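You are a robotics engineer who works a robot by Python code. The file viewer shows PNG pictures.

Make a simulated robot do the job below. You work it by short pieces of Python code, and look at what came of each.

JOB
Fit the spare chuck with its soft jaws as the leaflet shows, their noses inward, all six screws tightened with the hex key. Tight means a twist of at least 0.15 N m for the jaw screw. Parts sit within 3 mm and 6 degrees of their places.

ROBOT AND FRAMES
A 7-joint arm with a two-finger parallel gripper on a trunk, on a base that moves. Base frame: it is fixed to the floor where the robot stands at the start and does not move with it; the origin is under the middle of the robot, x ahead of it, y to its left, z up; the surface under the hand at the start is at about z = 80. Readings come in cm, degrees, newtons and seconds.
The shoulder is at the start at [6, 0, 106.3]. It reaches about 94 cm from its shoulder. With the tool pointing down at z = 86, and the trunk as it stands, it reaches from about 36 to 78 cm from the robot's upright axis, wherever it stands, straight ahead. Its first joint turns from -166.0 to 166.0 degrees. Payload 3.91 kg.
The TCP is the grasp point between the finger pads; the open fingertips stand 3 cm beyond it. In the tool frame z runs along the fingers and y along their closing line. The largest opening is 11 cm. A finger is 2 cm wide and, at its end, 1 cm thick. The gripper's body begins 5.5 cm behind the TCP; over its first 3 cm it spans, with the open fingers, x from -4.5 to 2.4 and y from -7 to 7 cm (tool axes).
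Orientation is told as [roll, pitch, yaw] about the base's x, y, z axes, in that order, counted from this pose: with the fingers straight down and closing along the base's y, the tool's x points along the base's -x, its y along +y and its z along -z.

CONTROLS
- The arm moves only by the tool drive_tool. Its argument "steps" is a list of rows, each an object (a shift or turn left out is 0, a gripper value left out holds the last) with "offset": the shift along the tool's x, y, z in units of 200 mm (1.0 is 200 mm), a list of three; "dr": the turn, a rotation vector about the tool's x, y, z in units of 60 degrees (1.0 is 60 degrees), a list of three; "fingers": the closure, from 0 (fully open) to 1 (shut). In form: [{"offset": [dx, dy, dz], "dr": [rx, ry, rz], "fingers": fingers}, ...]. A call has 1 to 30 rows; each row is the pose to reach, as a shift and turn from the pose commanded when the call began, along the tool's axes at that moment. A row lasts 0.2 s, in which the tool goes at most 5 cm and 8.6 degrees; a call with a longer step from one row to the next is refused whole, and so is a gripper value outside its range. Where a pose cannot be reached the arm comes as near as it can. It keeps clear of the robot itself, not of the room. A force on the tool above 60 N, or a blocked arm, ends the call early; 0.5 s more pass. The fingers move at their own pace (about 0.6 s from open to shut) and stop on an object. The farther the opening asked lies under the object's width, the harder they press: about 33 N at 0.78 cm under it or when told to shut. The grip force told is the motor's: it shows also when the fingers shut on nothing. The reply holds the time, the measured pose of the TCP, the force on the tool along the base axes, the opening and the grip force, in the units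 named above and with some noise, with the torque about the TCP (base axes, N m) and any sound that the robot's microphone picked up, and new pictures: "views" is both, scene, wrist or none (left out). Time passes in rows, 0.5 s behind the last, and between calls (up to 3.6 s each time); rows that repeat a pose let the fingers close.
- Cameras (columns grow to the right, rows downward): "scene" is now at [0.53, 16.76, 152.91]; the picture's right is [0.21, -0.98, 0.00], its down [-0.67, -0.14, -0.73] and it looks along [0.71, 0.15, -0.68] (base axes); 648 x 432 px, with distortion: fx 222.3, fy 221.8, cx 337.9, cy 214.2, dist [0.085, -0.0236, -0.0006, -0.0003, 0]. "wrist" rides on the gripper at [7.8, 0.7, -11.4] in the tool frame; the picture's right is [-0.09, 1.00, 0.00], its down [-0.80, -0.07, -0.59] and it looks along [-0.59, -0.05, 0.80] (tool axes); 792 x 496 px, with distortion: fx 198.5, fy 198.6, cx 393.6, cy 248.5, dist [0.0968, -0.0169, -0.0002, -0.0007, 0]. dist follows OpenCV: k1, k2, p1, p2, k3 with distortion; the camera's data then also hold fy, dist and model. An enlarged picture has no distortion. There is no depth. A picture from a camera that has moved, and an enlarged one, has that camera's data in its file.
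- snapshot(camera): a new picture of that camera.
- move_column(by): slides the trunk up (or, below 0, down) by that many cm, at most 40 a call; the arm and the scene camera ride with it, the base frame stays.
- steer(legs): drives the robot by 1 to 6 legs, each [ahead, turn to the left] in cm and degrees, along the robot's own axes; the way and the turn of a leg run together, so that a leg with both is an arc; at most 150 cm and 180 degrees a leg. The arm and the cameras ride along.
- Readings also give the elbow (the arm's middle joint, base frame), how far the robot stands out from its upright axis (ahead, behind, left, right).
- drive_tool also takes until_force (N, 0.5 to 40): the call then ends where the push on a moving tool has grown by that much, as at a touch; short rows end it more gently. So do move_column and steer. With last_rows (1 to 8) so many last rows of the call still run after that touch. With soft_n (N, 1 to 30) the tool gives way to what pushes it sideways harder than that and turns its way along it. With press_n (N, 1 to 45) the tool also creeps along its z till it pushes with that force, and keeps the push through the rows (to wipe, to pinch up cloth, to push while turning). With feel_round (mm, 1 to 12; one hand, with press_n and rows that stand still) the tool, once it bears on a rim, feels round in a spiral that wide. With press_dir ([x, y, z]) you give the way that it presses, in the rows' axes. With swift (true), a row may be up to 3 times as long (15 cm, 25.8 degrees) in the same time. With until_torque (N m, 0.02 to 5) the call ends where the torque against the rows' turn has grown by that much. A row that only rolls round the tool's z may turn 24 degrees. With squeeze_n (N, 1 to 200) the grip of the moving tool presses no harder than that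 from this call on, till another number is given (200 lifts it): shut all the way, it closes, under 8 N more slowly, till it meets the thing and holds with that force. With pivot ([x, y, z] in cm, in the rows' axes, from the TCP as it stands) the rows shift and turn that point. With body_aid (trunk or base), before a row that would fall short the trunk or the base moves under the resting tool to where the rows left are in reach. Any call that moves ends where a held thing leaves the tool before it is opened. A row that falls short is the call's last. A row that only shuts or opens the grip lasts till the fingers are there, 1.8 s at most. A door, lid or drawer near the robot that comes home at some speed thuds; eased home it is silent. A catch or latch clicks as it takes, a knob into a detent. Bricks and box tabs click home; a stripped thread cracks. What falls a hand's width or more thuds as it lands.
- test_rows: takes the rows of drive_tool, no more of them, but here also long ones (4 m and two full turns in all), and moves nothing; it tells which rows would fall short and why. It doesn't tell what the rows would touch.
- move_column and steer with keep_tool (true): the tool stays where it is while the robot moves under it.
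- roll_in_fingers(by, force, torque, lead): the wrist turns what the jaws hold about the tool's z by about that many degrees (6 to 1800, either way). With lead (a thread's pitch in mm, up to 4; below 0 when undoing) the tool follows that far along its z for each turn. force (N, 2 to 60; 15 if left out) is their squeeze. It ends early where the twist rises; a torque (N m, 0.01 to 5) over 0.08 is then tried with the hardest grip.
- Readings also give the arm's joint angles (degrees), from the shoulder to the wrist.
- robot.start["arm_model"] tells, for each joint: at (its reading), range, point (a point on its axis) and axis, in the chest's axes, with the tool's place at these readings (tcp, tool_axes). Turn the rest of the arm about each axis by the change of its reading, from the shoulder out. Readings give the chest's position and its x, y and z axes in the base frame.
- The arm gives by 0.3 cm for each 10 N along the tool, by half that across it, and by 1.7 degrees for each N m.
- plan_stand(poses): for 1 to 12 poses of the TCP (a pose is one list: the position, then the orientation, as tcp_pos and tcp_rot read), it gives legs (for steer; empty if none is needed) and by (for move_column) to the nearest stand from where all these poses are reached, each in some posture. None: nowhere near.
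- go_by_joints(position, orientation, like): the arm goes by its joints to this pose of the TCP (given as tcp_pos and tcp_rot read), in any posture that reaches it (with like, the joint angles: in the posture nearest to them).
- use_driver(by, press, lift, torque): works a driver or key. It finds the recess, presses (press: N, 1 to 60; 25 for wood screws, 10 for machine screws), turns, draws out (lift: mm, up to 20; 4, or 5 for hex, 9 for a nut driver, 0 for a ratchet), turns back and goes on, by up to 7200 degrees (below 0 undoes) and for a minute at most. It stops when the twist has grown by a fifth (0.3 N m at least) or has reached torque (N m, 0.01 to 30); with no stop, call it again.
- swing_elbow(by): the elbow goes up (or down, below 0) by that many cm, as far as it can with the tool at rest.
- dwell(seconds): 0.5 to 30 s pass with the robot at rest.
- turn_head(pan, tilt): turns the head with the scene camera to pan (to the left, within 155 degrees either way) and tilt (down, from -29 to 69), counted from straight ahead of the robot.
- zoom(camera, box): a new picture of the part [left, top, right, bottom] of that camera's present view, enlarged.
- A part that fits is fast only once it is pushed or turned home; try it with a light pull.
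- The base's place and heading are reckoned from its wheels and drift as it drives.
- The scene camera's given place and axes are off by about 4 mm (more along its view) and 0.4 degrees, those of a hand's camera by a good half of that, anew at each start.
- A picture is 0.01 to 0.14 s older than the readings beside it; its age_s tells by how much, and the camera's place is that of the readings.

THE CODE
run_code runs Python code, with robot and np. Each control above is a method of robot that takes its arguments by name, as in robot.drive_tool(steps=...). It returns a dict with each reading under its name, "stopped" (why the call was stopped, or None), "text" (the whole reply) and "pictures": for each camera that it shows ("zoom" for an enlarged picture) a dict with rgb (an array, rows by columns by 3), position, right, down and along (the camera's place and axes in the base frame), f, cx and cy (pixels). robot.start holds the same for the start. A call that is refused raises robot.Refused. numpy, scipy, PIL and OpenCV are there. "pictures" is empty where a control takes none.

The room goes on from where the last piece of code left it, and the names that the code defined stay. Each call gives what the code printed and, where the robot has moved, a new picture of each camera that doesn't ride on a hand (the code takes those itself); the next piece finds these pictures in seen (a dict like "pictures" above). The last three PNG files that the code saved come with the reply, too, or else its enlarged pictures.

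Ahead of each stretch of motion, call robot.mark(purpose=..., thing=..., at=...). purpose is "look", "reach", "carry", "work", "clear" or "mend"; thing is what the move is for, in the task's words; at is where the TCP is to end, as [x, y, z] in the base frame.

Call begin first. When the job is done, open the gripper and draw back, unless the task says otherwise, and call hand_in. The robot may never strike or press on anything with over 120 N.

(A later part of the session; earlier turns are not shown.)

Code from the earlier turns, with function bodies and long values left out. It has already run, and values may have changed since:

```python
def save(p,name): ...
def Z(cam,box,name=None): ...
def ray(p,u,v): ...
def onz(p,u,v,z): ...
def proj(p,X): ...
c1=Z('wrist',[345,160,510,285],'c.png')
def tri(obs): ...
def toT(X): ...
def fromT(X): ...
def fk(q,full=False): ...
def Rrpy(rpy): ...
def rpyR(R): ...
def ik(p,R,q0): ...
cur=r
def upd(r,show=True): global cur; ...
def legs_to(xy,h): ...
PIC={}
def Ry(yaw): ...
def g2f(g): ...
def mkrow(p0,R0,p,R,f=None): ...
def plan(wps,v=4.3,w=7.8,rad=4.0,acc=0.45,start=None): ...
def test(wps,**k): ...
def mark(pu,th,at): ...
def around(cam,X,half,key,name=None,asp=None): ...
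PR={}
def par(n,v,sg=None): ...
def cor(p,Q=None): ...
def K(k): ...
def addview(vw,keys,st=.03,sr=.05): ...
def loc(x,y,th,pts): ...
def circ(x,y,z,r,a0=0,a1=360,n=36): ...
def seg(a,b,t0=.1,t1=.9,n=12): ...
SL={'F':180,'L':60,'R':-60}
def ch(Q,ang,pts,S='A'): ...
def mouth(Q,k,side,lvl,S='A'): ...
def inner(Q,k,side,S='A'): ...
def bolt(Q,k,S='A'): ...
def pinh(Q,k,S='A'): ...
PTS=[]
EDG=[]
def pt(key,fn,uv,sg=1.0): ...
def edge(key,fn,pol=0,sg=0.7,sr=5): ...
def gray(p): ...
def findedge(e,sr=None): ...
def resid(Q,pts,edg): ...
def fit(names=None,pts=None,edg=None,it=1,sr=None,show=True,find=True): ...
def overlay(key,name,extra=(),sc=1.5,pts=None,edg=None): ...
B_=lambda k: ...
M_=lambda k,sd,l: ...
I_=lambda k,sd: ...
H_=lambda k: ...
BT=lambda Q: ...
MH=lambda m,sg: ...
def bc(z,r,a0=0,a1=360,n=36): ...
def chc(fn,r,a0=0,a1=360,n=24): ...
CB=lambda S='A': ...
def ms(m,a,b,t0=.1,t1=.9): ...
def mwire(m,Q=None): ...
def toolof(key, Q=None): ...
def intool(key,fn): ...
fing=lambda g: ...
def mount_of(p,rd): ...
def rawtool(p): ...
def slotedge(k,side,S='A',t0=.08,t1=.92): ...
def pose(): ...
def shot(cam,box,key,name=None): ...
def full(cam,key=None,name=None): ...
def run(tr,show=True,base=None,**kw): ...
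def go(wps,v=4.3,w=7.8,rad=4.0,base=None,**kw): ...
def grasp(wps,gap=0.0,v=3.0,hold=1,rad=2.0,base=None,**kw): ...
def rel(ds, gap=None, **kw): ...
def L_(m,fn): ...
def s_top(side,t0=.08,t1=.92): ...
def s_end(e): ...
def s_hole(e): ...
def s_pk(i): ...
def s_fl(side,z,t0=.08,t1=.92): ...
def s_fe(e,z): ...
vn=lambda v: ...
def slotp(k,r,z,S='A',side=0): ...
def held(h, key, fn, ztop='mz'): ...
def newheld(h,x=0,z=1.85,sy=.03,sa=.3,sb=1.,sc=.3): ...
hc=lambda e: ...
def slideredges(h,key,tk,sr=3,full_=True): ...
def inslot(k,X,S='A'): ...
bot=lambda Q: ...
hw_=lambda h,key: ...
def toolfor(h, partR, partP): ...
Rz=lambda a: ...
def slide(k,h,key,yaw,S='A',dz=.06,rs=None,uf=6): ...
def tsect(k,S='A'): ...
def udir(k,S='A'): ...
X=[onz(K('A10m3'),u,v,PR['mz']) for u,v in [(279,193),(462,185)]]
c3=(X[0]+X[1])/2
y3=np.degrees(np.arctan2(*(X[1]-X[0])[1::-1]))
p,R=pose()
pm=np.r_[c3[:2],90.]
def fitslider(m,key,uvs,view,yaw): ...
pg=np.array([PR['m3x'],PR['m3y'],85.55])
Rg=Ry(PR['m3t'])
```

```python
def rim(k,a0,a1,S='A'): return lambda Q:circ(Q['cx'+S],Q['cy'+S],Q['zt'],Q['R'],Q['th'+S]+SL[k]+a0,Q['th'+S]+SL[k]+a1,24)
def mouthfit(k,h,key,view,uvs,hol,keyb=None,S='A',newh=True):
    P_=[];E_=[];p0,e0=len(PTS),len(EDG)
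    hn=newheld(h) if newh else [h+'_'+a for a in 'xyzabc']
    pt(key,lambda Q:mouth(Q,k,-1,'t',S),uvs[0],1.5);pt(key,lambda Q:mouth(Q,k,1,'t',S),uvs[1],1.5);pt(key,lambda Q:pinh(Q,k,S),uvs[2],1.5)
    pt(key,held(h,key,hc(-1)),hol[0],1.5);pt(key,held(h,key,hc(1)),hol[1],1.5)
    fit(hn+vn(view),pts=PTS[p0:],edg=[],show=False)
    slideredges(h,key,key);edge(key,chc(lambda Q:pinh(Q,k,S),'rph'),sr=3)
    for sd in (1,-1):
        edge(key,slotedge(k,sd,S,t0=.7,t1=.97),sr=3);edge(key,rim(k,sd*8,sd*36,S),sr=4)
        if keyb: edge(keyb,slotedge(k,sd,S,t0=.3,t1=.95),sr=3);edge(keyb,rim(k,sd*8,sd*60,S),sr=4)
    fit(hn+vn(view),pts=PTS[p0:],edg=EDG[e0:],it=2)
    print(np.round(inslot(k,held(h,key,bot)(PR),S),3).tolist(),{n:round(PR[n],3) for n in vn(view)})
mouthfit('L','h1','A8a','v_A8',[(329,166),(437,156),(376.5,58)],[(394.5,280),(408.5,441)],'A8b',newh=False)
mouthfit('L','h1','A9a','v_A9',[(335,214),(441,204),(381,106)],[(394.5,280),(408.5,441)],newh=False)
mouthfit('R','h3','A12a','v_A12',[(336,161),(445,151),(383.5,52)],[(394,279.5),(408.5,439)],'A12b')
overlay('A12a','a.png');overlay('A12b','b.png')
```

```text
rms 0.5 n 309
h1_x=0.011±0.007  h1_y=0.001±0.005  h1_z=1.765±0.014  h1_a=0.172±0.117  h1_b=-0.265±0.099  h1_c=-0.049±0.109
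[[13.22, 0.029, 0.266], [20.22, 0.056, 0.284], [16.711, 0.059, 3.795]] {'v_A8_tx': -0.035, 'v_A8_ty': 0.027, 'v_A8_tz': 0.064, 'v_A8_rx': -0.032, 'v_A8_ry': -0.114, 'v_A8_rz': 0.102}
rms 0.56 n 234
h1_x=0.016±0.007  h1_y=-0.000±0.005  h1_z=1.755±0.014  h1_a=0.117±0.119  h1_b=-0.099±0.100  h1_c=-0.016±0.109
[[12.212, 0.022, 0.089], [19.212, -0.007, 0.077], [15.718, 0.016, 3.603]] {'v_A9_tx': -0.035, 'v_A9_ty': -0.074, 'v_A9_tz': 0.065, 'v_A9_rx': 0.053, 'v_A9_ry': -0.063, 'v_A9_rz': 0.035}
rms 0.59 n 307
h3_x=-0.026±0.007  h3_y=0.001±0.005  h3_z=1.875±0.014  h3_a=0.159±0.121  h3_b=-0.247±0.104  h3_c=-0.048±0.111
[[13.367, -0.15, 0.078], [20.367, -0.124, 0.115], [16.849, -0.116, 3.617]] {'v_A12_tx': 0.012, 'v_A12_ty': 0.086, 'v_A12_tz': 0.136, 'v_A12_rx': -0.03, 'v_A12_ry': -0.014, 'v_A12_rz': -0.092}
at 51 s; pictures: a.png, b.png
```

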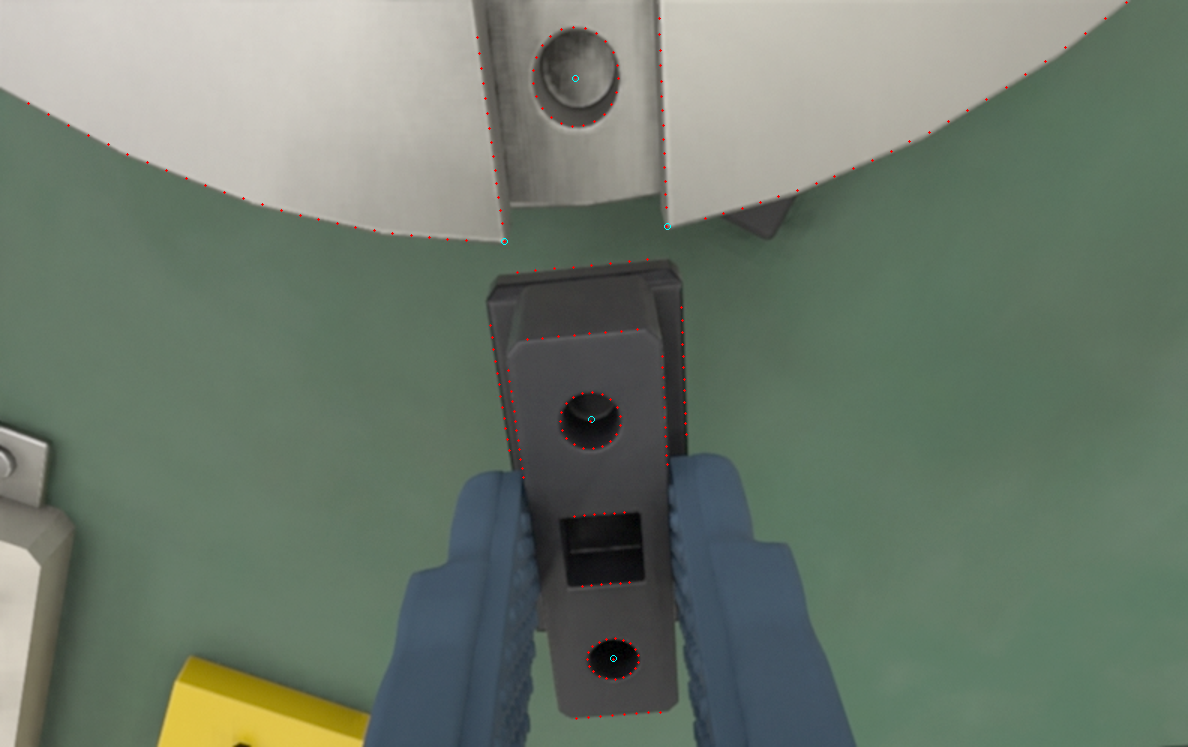

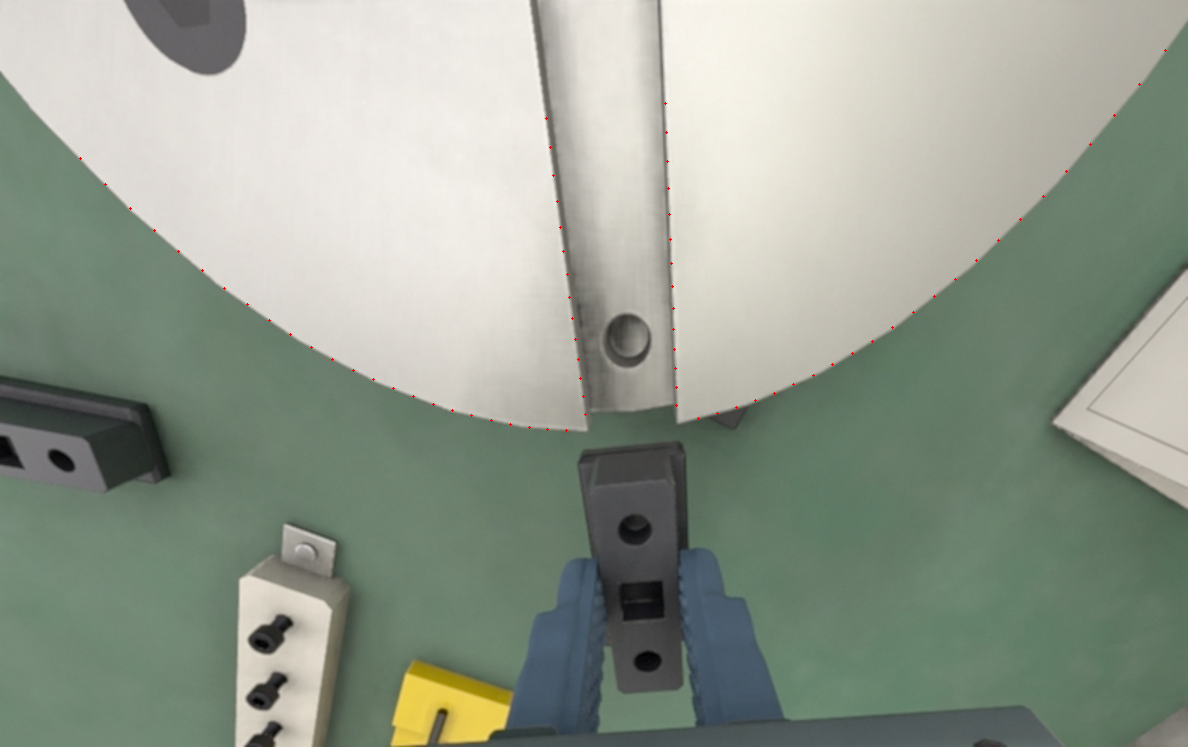

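```python
shot('wrist',[90,130,250,230],'A12m2');shot('wrist',[230,195,370,285],'A12r')
for k in ['A12m2','A12r']: PIC[k]['view']='v_A12'
RS=[16.55,16.25,15.95,15.7,15.4,15.0]+list(np.arange(14.5,6.9,-.5))+[6.75,6.55,6.42,6.33,6.28]
mark('work','the second slider',slotp('R',6.3,93.3))
slide('R','h3','A12a',PR['thA']-60,dz=.15,rs=RS,uf=9)
shot('wrist',[295,110,495,270],'A13a','a.png');shot('wrist',[200,0,600,250],'A13b','b.png');addview('v_A13',['A13a','A13b'],.07,.12)
```

```text
t 56.5 pos [73.99, 30.53, 93.13] rot [-0.1, -0.2, -52.5] F [-0.2, -1.8, -3.4] T [0.02, -0.02, 0.02] gap 2.2 gf 32.9 q [1.3, 23.9, -15.7, 131.5, 14.2, 26.1, 32.0] chz 110.28 STOP: None
  >> joints allow a turn about the tool's z of: [190.0, -280.0]
tcp in slot [[6.17 0.06 5.57]] [ -0.11  -0.01 -52.56]
at 57 s; pictures: scene, a.png, b.png
```

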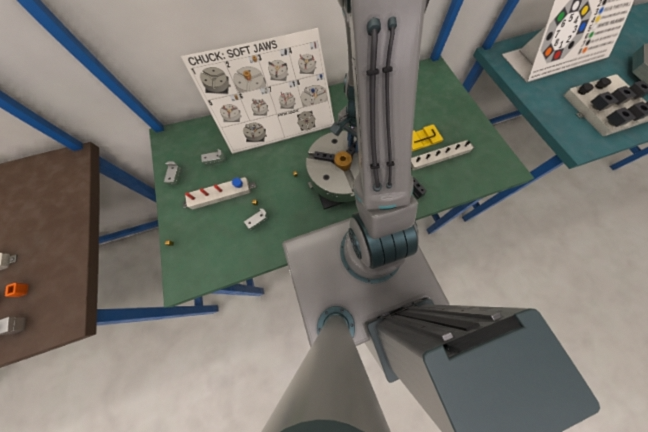

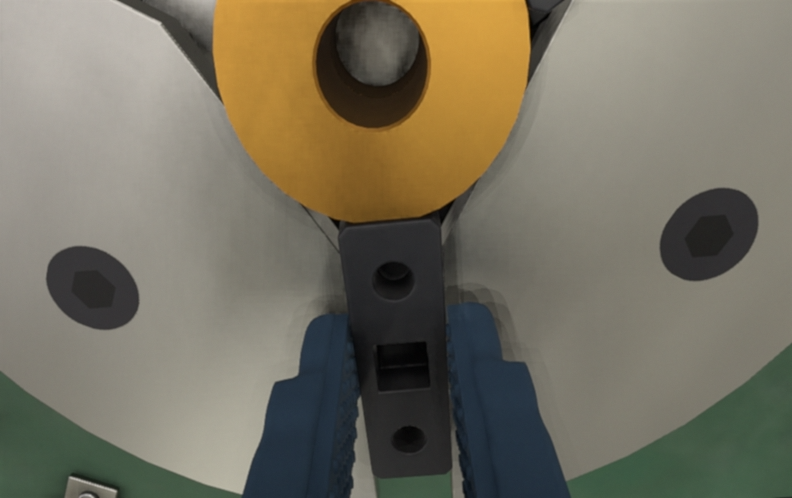

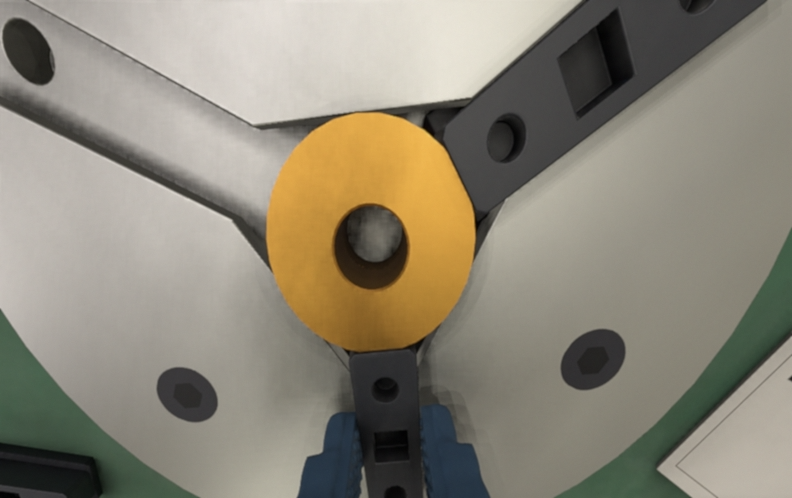

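```python
p,R=pose()
mark('clear','the second slider',p+[0,0,5.5])
run([(p,R,3.6)],base=(p,R),show=False)
go([(p+[0,0,5.5],R,3.6)],base=(p,R),show=False)
mark('reach','the third slider',[58.5,10.8,85.6])
r=upd(robot.steer(legs=[[-17,0]]));print(r['robot x, y, heading'],r['chest position'],r['chest axes'])
full('wrist','B0','w.png');shot('scene',[290,85,380,160],'B0s','b.png');print(pose()[0],rpyR(pose()[1]))
```

```text
t 60.0 pos [56.64, 28.06, 98.69] rot [0.3, 0.4, -52.4] F [-0.7, 0.2, 0.8] T [0.02, 0.0, -0.01] gap 3.59 gf 0.0 q [-1.4, 16.3, -18.8, 130.0, 9.8, 34.9, 35.8] chz 110.33 STOP: None
[14.53, 31.67, 8.2] [14.3, 31.78, 110.33] [[0.9899, 0.1418, 0.0004], [-0.1418, 0.9899, -0.0001], [-0.0004, 0.0, 1.0]]
[56.81 28.04 98.73] [  0.29   0.29 -52.53]
at 60 s; pictures: scene, w.png, b.png
```

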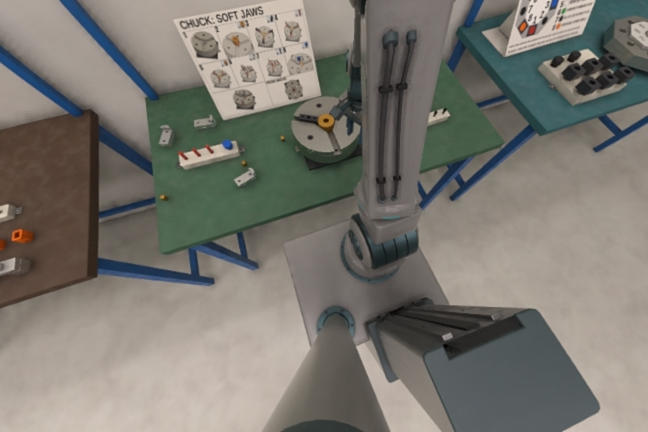

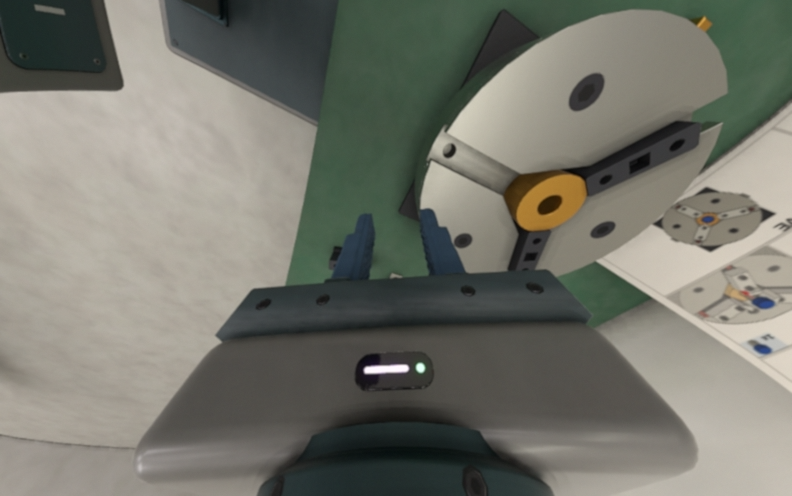

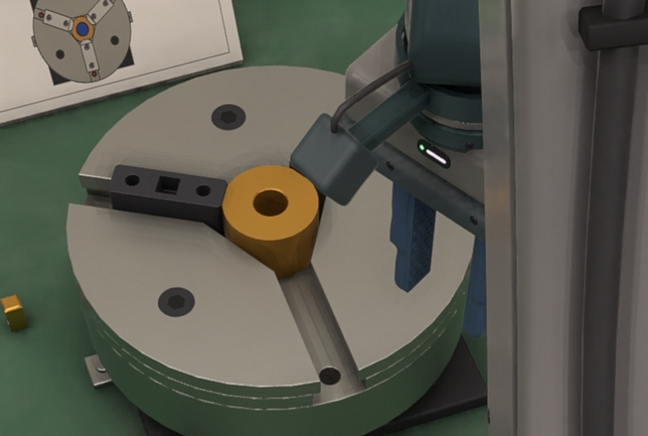

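```python
shot('wrist',[410,5,740,280],'B0a');addview('v_B0',['B0','B0a'],.07,.12)
for a in ('cx','cy','th'): par(a+'B',PR[a+'A'],2)
def autochuck(key,S,bolts='BLR',slots=(),rims=(),sr=8,holes=()):
    for k in bolts: edge(key,chc(lambda Q,k=k:bolt(Q,k,S),'rbh'),sr=sr)
    for k in holes: edge(key,chc(lambda Q,k=k:pinh(Q,k,S),'rph'),sr=4)
    for k,sd,t0,t1 in slots: edge(key,slotedge(k,sd,S,t0,t1),sr=3)
    for k,a0,a1 in rims: edge(key,rim(k,a0,a1,S),sr=4)
p0,e0=len(PTS),len(EDG);S='B'
for k,uv in {'L':(587,91),'B':(603,230),'R':(463,241)}.items(): pt('B0',lambda Q,k=k:bolt(Q,k,'B'),uv,.7)
for k,uv in {'B':(228.5,117),'L':(176.5,302)}.items(): pt('B0s',lambda Q,k=k:bolt(Q,k,'B'),uv,1.5)
pt('B0s',lambda Q:pinh(Q,'F','B'),(329.5,376),1.5)
nm=['cxB','cyB','thB']+vn('v_B0');fit(nm,pts=PTS[p0:],edg=[])
autochuck('B0a','B','BLR',[('F',1,.1,.9),('F',-1,.1,.9)],[('L',10,110)],sr=4,holes='F');autochuck('B0s','B','BL',[('F',-1,.1,.9)],sr=4,holes='F')
fit(nm,pts=PTS[p0:],edg=EDG[e0:],it=2);pB,eB=p0,e0
overlay('B0a','b.png')
pm=np.array([58.5+PR['cxB']-PR['cxA'],10.8+PR['cyB']-PR['cyA'],90]);y2=22
mark('reach','the third slider',np.r_[pm[:2],85.6])
go([(np.r_[pm[:2]+[-.5,2],96],Ry(12),5.0),(pm,Ry(y2))],rad=5)
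around('wrist',[pm[0],pm[1],82.5],75,'B1b','a.png');full('wrist','B1','w.png');addview('v_B1',['B1b','B1'],.07,.12)
```

```text
rms 0.61 n 12
cxB=70.010±0.058  cyB=35.313±0.050  thB=7.304±0.221
rms 0.48 n 246
cxB=70.043±0.015  cyB=35.269±0.012  thB=7.308±0.068
t 62.8 pos [58.26, 10.82, 89.89] rot [0.1, 0.2, 22.1] F [-0.1, 0.6, -0.6] T [-0.05, -0.01, 0.01] gap 4.99 gf 0.0 q [36.5, 33.9, -1.8, 118.7, 2.0, 27.6, -53.8] chz 110.33 STOP: None
  >> joints allow a turn about the tool's z of: [280.0, -180.0]
at 63 s; pictures: scene, b.png, a.png, w.png
```

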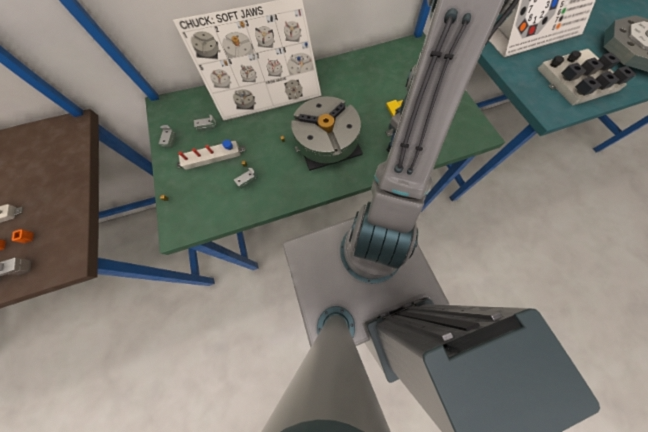

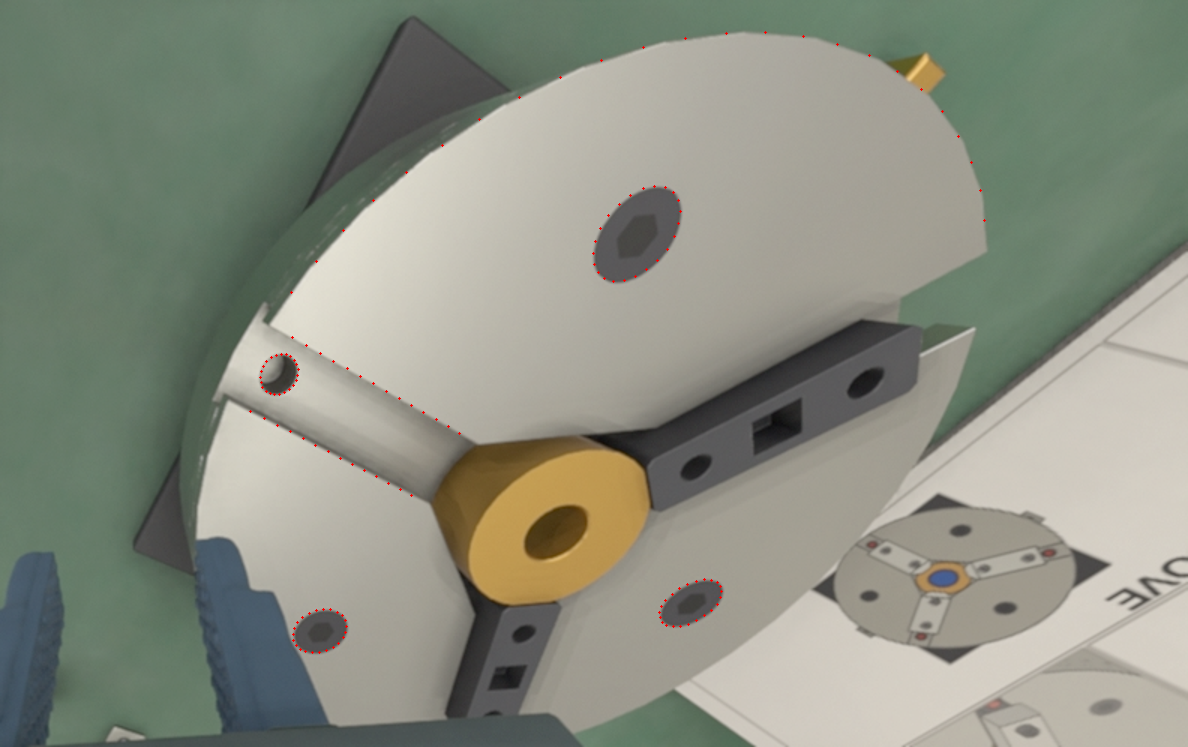

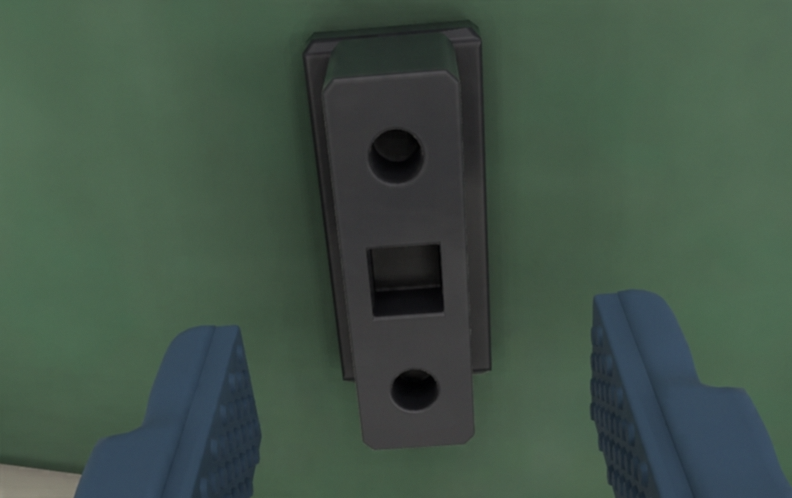

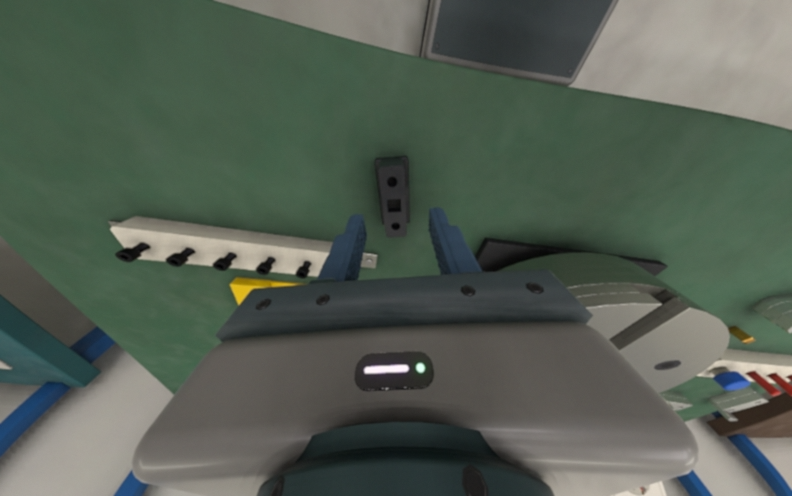

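```python
shot('scene',[152,108,262,210],'B1left');shot('scene',[155,112,225,152],'B1jaws');shot('scene',[172,135,250,175],'B1pins');shot('scene',[225,152,275,192],'B1jawC');shot('scene',[290,92,370,172],'B1s')
shot('wrist',[105,205,330,290],'B1r');shot('wrist',[600,270,740,380],'B1c')
for k in ['B1r','B1c']: PIC[k]['view']='v_B1'
fitslider('m2','B1b',[(396.5,155.5),(415,389.5)],'v_B1',y2)
pg=np.array([PR['m2x'],PR['m2y'],85.55]);Rg=Ry(PR['m2t'])
grasp([([pg[0],pg[1],88],Rg,3.8),(pg,Rg)],base=toolof('B1b'))
if 1.8<cur['finger_gap']<2.4:
    yw=PR['thB'];zi=85.55+PR['zf']-PR['tz']+0.17;pe=slotp('F',16.8,zi,'B');print(pe)
    mark('carry','the third slider',slotp('F',6.3,zi,'B'))
    wps=[(pg+[-1,2,7.5],Rg),(slotp('F',18.2,zi+.3,'B',2),Ry(yw+1)),(pe,Ry(yw))];test(wps)
    go(wps,base=(pg,Rg),rad=4)
    shot('wrist',[260,140,530,310],'B2a','a.png');around('scene',slotp('F',13.5,89,'B'),30,'B2s','b.png');full('wrist','B2','w.png');addview('v_B2',['B2a','B2'],.07,.12)
    print(pose()[0],rpyR(pose()[1]))
```

```text
rms 0.9 n 132
m2x=58.236±0.075  m2y=10.690±0.076  m2t=21.247±0.138
{'v_B1_tx': -0.0, 'v_B1_ty': -0.125, 'v_B1_tz': 0.171, 'v_B1_rx': 0.131, 'v_B1_ry': -0.075, 'v_B1_rz': -0.055}
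t 64.4 pos [58.38, 10.53, 85.6] rot [-0.1, -0.3, 21.2] F [-0.5, 0.6, -0.2] T [-0.06, -0.04, 0.02] gap 2.19 gf 33.6 q [37.1, 39.5, -1.4, 118.3, 2.5, 21.8, -53.6] chz 110.33 STOP: None
  >> mean force: [0.38, 0.22, 0.27] | joints allow a turn about the tool's z of: [280.0, -180.0]
[53.38 33.13 93.25]
9 rows: every row is in reach
t 66.7 pos [53.43, 33.07, 93.36] rot [0.2, -0.4, 7.2] F [-0.5, -1.2, -5.7] T [-0.02, 0.01, -0.01] gap 2.2 gf 32.5 q [3.1, 19.6, -4.9, 138.2, 4.7, 22.0, -11.1] chz 110.27 STOP: None
  >> joints allow a turn about the tool's z of: [240.0, -230.0]
[53.57 32.96 93.5 ] [ 0.04 -0.31  6.98]
at 67 s; pictures: scene, a.png, b.png, w.png
```

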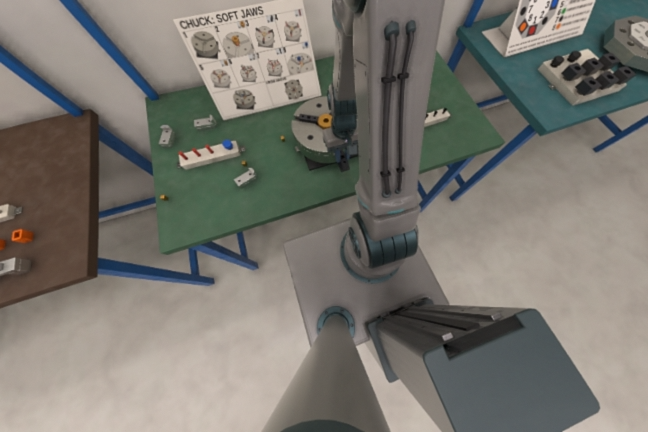

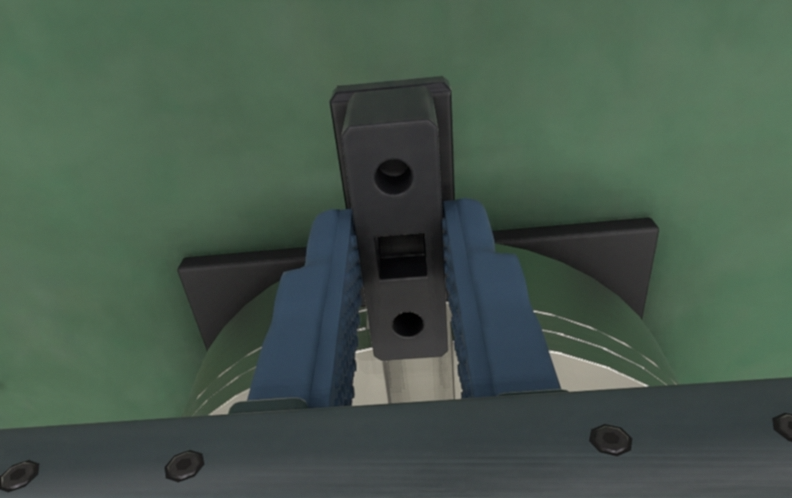

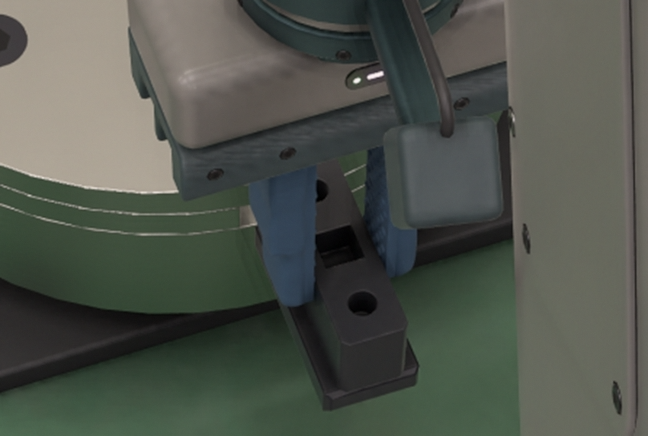

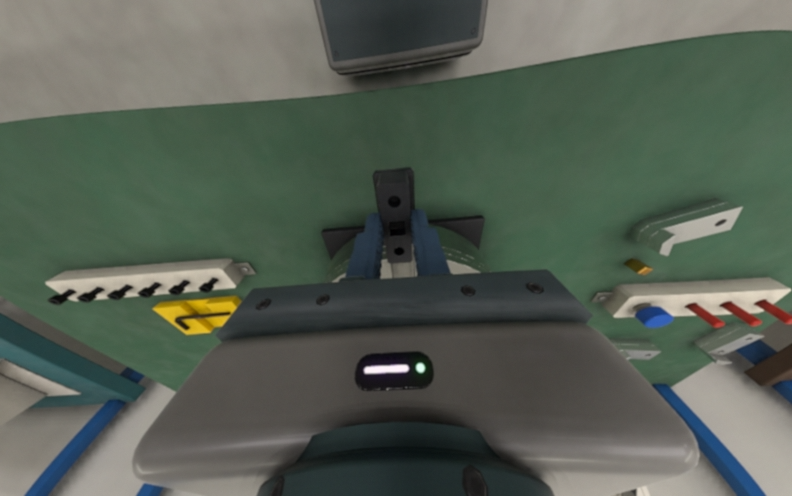

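```python
shot('wrist',[325,225,490,290],'B2b');PIC['B2b']['view']='v_B2'
shot('wrist',[30,240,270,350],'B2r');shot('wrist',[585,190,792,370],'B2l')
for k in ['B2r','B2l']: PIC[k]['view']='v_B2'
p0,e0=len(PTS),len(EDG);hn=newheld('h2')
pt('B2a',held('h2','B2a',hc(-1)),(393.5,176),1.5);pt('B2a',held('h2','B2a',hc(1)),(408,324),1.5);pt('B2s',held('h2','B2a',hc(-1)),(362,303),1.5)
fit(hn+vn('v_B2'),pts=PTS[p0:],edg=[])
slideredges('h2','B2a','B2a')
def rimz(k,a0,a1,z,S): return lambda Q:circ(Q['cx'+S],Q['cy'+S],Q[z],Q['R'],Q['th'+S]+SL[k]+a0,Q['th'+S]+SL[k]+a1,16)
ex=tsect('F','B')+[rimz('F',-50,50,z,'B')(PR) for z in ('zt','zm','zf')]+[slotedge('F',sd,'B',0,1)(PR) for sd in (1,-1)]
overlay('B2b','a.png',ex+hw_('h2','B2a'));overlay('B2s','b.png',ex+hw_('h2','B2a'),sc=2)
```

```text
rms 0.19 n 6
h2_x=0.026±0.107  h2_y=0.003±0.021  h2_z=1.894±0.189  h2_a=0.000±0.300  h2_b=-0.253±0.897  h2_c=-0.019±0.276
at 67 s; pictures: a.png, b.png
```

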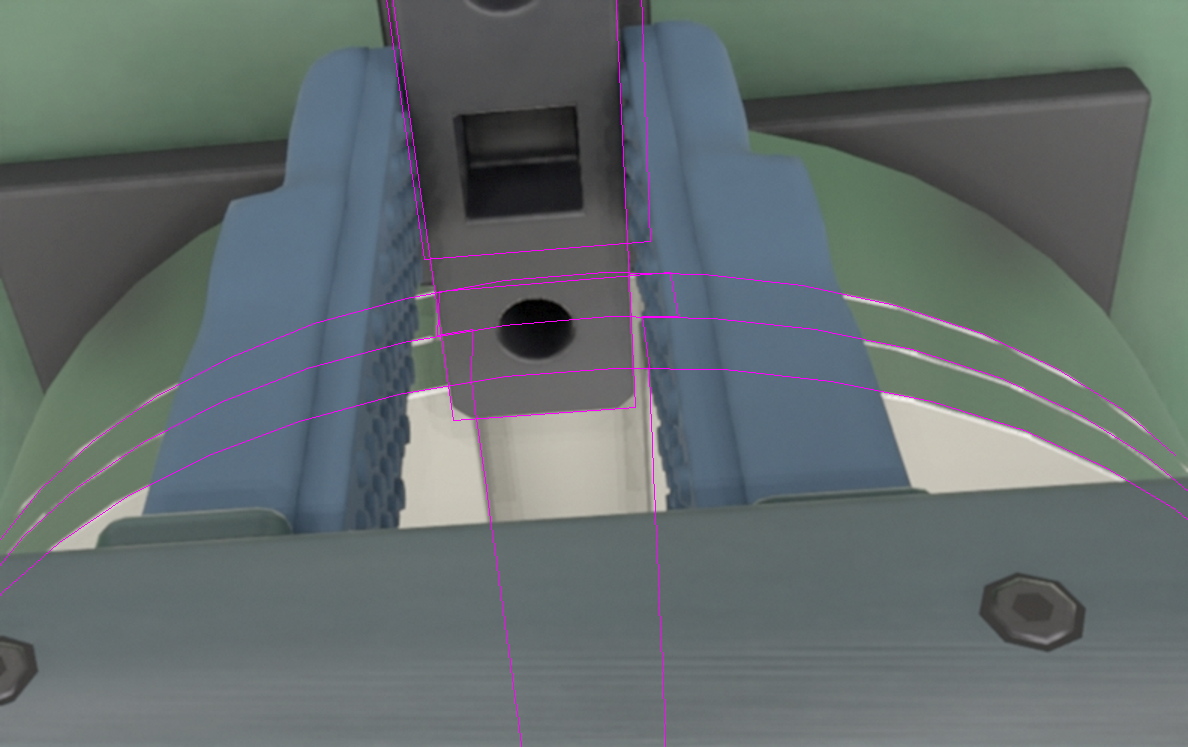

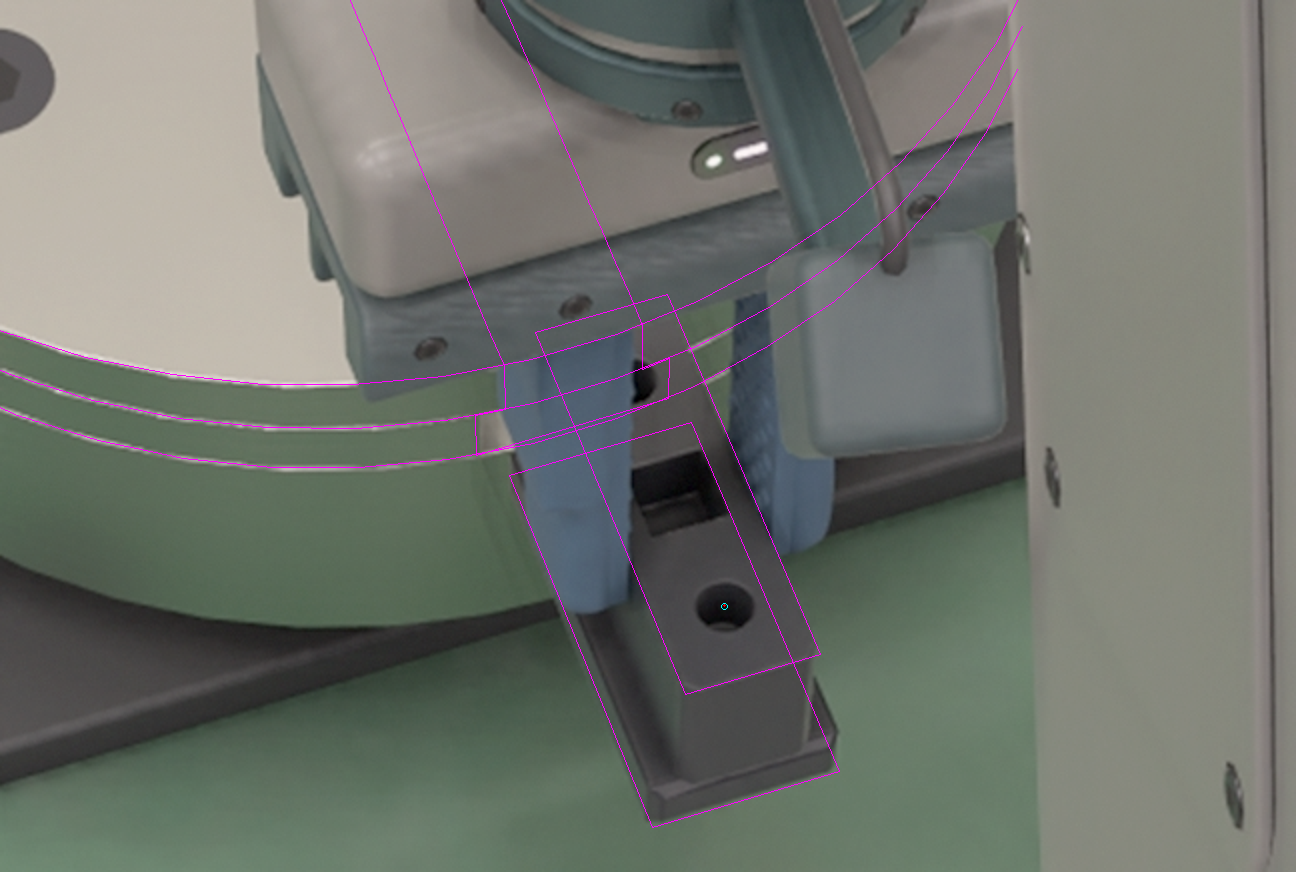

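```python
def visible(key,fn,box):
    uv=proj(K(key),fn(PR));m=(uv[:,0]>box[0])&(uv[:,0]<box[2])&(uv[:,1]>box[1])&(uv[:,1]<box[3]);print(m.sum(),end=' ')
    return lambda Q:fn(Q)[m]
rimd=lambda Q:circ(Q['cxB'],Q['cyB'],Q['zt'],Q['R'],Q['thB']+120,Q['thB']+240,120)
sle=lambda sd:(lambda Q:seg(inner(Q,'F',sd,'B')[0],mouth(Q,'F',sd,'t','B')[0],.5,1,50))
edge('B2b',visible('B2b',rimd,[595,200,740,340]),sr=4);edge('B2b',visible('B2b',rimd,[42,200,95,380]),sr=4)
for sd in (1,-1): edge('B2b',visible('B2b',sle(sd),[0,288,792,335]),sr=3)
for fn in [s_hole(-1),s_end(-1),s_top(-1,.06,.35),s_top(1,.06,.3),s_pk(2)]: edge('B2s',held('h2','B2a',fn),sr=3)
edge('B2s',visible('B2s',rimd,[5,0,170,436]),sr=3)
fit(hn+vn('v_B2')+['cxB','cyB','thB']+vn('v_B0'),pts=PTS[pB:pB+6]+PTS[p0:],edg=[e for e in EDG if e['key'] in ('B0a','B0s')]+EDG[e0:],it=2)
print(np.round(inslot('F',held('h2','B2a',bot)(PR),'B'),3).tolist(),{n:round(PR[n],3) for n in vn('v_B2')})
overlay('B2b','a.png')
```

```text
16 8 16 15 25 rms 0.58 n 510
h2_x=0.023±0.007  h2_y=-0.003±0.005  h2_z=1.876±0.014  h2_a=-0.179±0.125  h2_b=-0.080±0.102  h2_c=0.043±0.115  cxB=70.023±0.008  cyB=35.265±0.011  thB=7.340±0.054
[[20.201, 0.105, 0.343], [13.202, 0.143, 0.401], [16.731, 0.141, 3.892]] {'v_B2_tx': 0.006, 'v_B2_ty': -0.094, 'v_B2_tz': -0.09, 'v_B2_rx': -0.08, 'v_B2_ry': 0.098, 'v_B2_rz': -0.029}
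at 67 s; pictures: a.png
```

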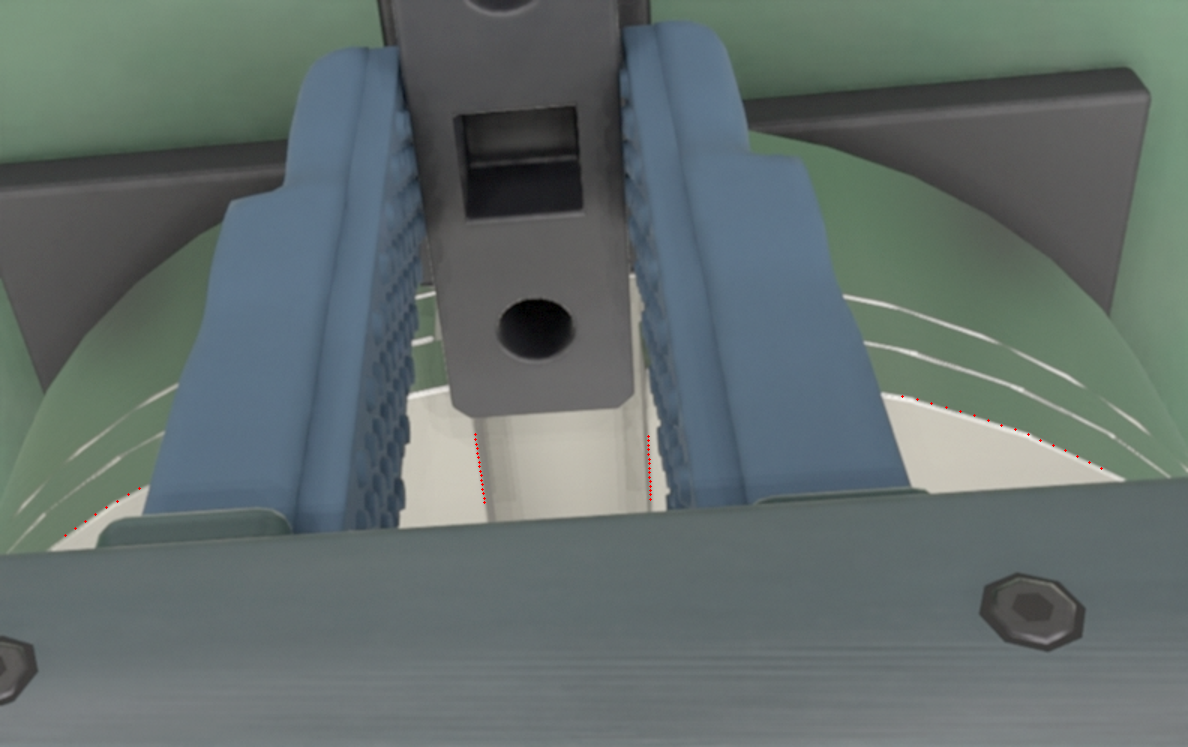

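```python
mark('work','the third slider',slotp('F',6.3,93.3,'B'))
slide('F','h2','B2a',PR['thB'],S='B',dz=.19,rs=RS,uf=9)
shot('wrist',[260,80,530,290],'B3a','a.png');shot('scene',[290,92,370,172],'B3s','b.png');addview('v_B3',['B3a'],.07,.12)
```

```text
t 72.2 pos [63.82, 34.54, 93.23] rot [-0.2, 0.4, 7.7] F [-3.2, 0.8, -3.9] T [0.01, 0.01, -0.02] gap 2.2 gf 33.2 q [1.5, 29.6, -4.9, 118.8, 4.2, 32.1, -8.8] chz 110.27 STOP: None
  >> joints allow a turn about the tool's z of: [230.0, -220.0]
tcp in slot [[ 6.24 -0.14  5.49]] [-0.18  0.36  7.63]
at 72 s; pictures: scene, a.png, b.png
```

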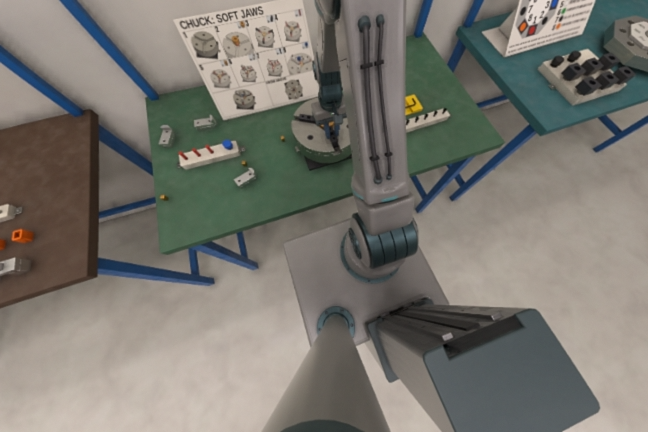

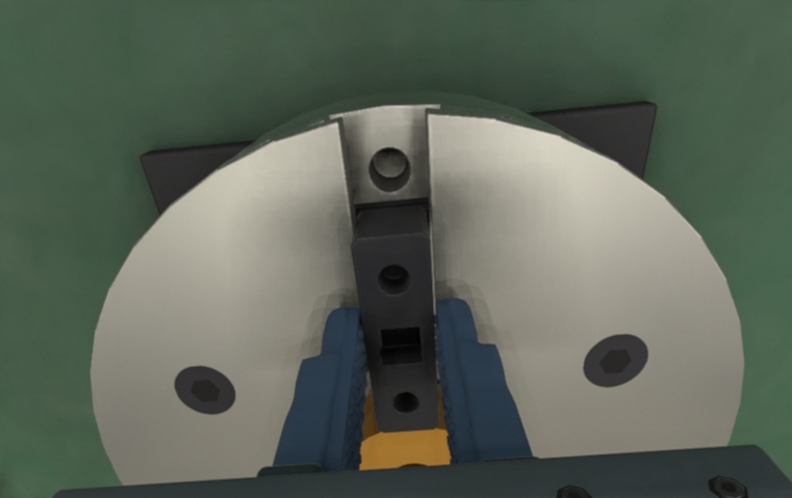

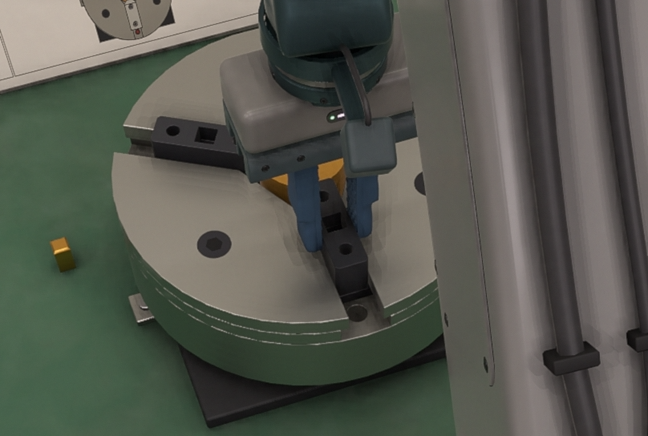

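```python
save(PIC['B1left'],'a.png');save(PIC['B1jaws'],'b.png');save(PIC['B2l'],'c.png')
```

```text
at 72 s; pictures: a.png, b.png, c.png
```

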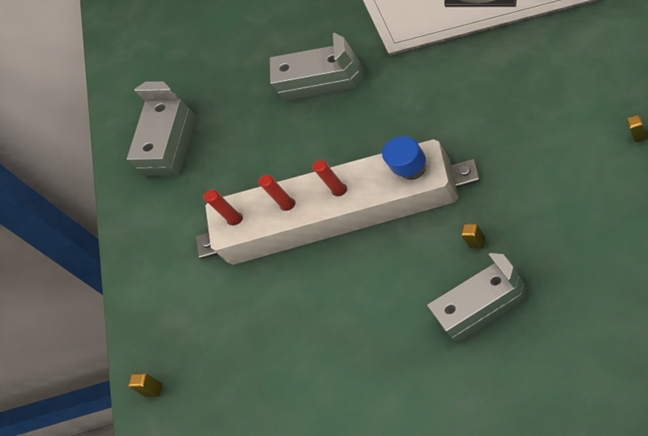

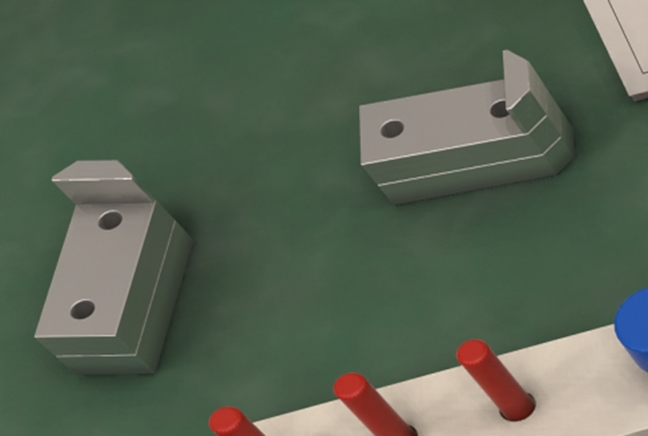

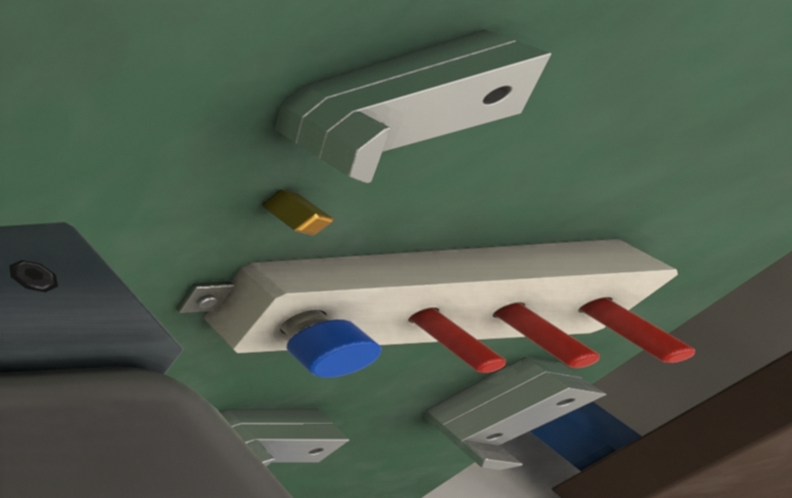

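```python
save(PIC['B1jawC'],'a.png');save(PIC['B1pins'],'b.png');save(PIC['B2r'],'c.png')
```

```text
at 72 s; pictures: a.png, b.png, c.png
```

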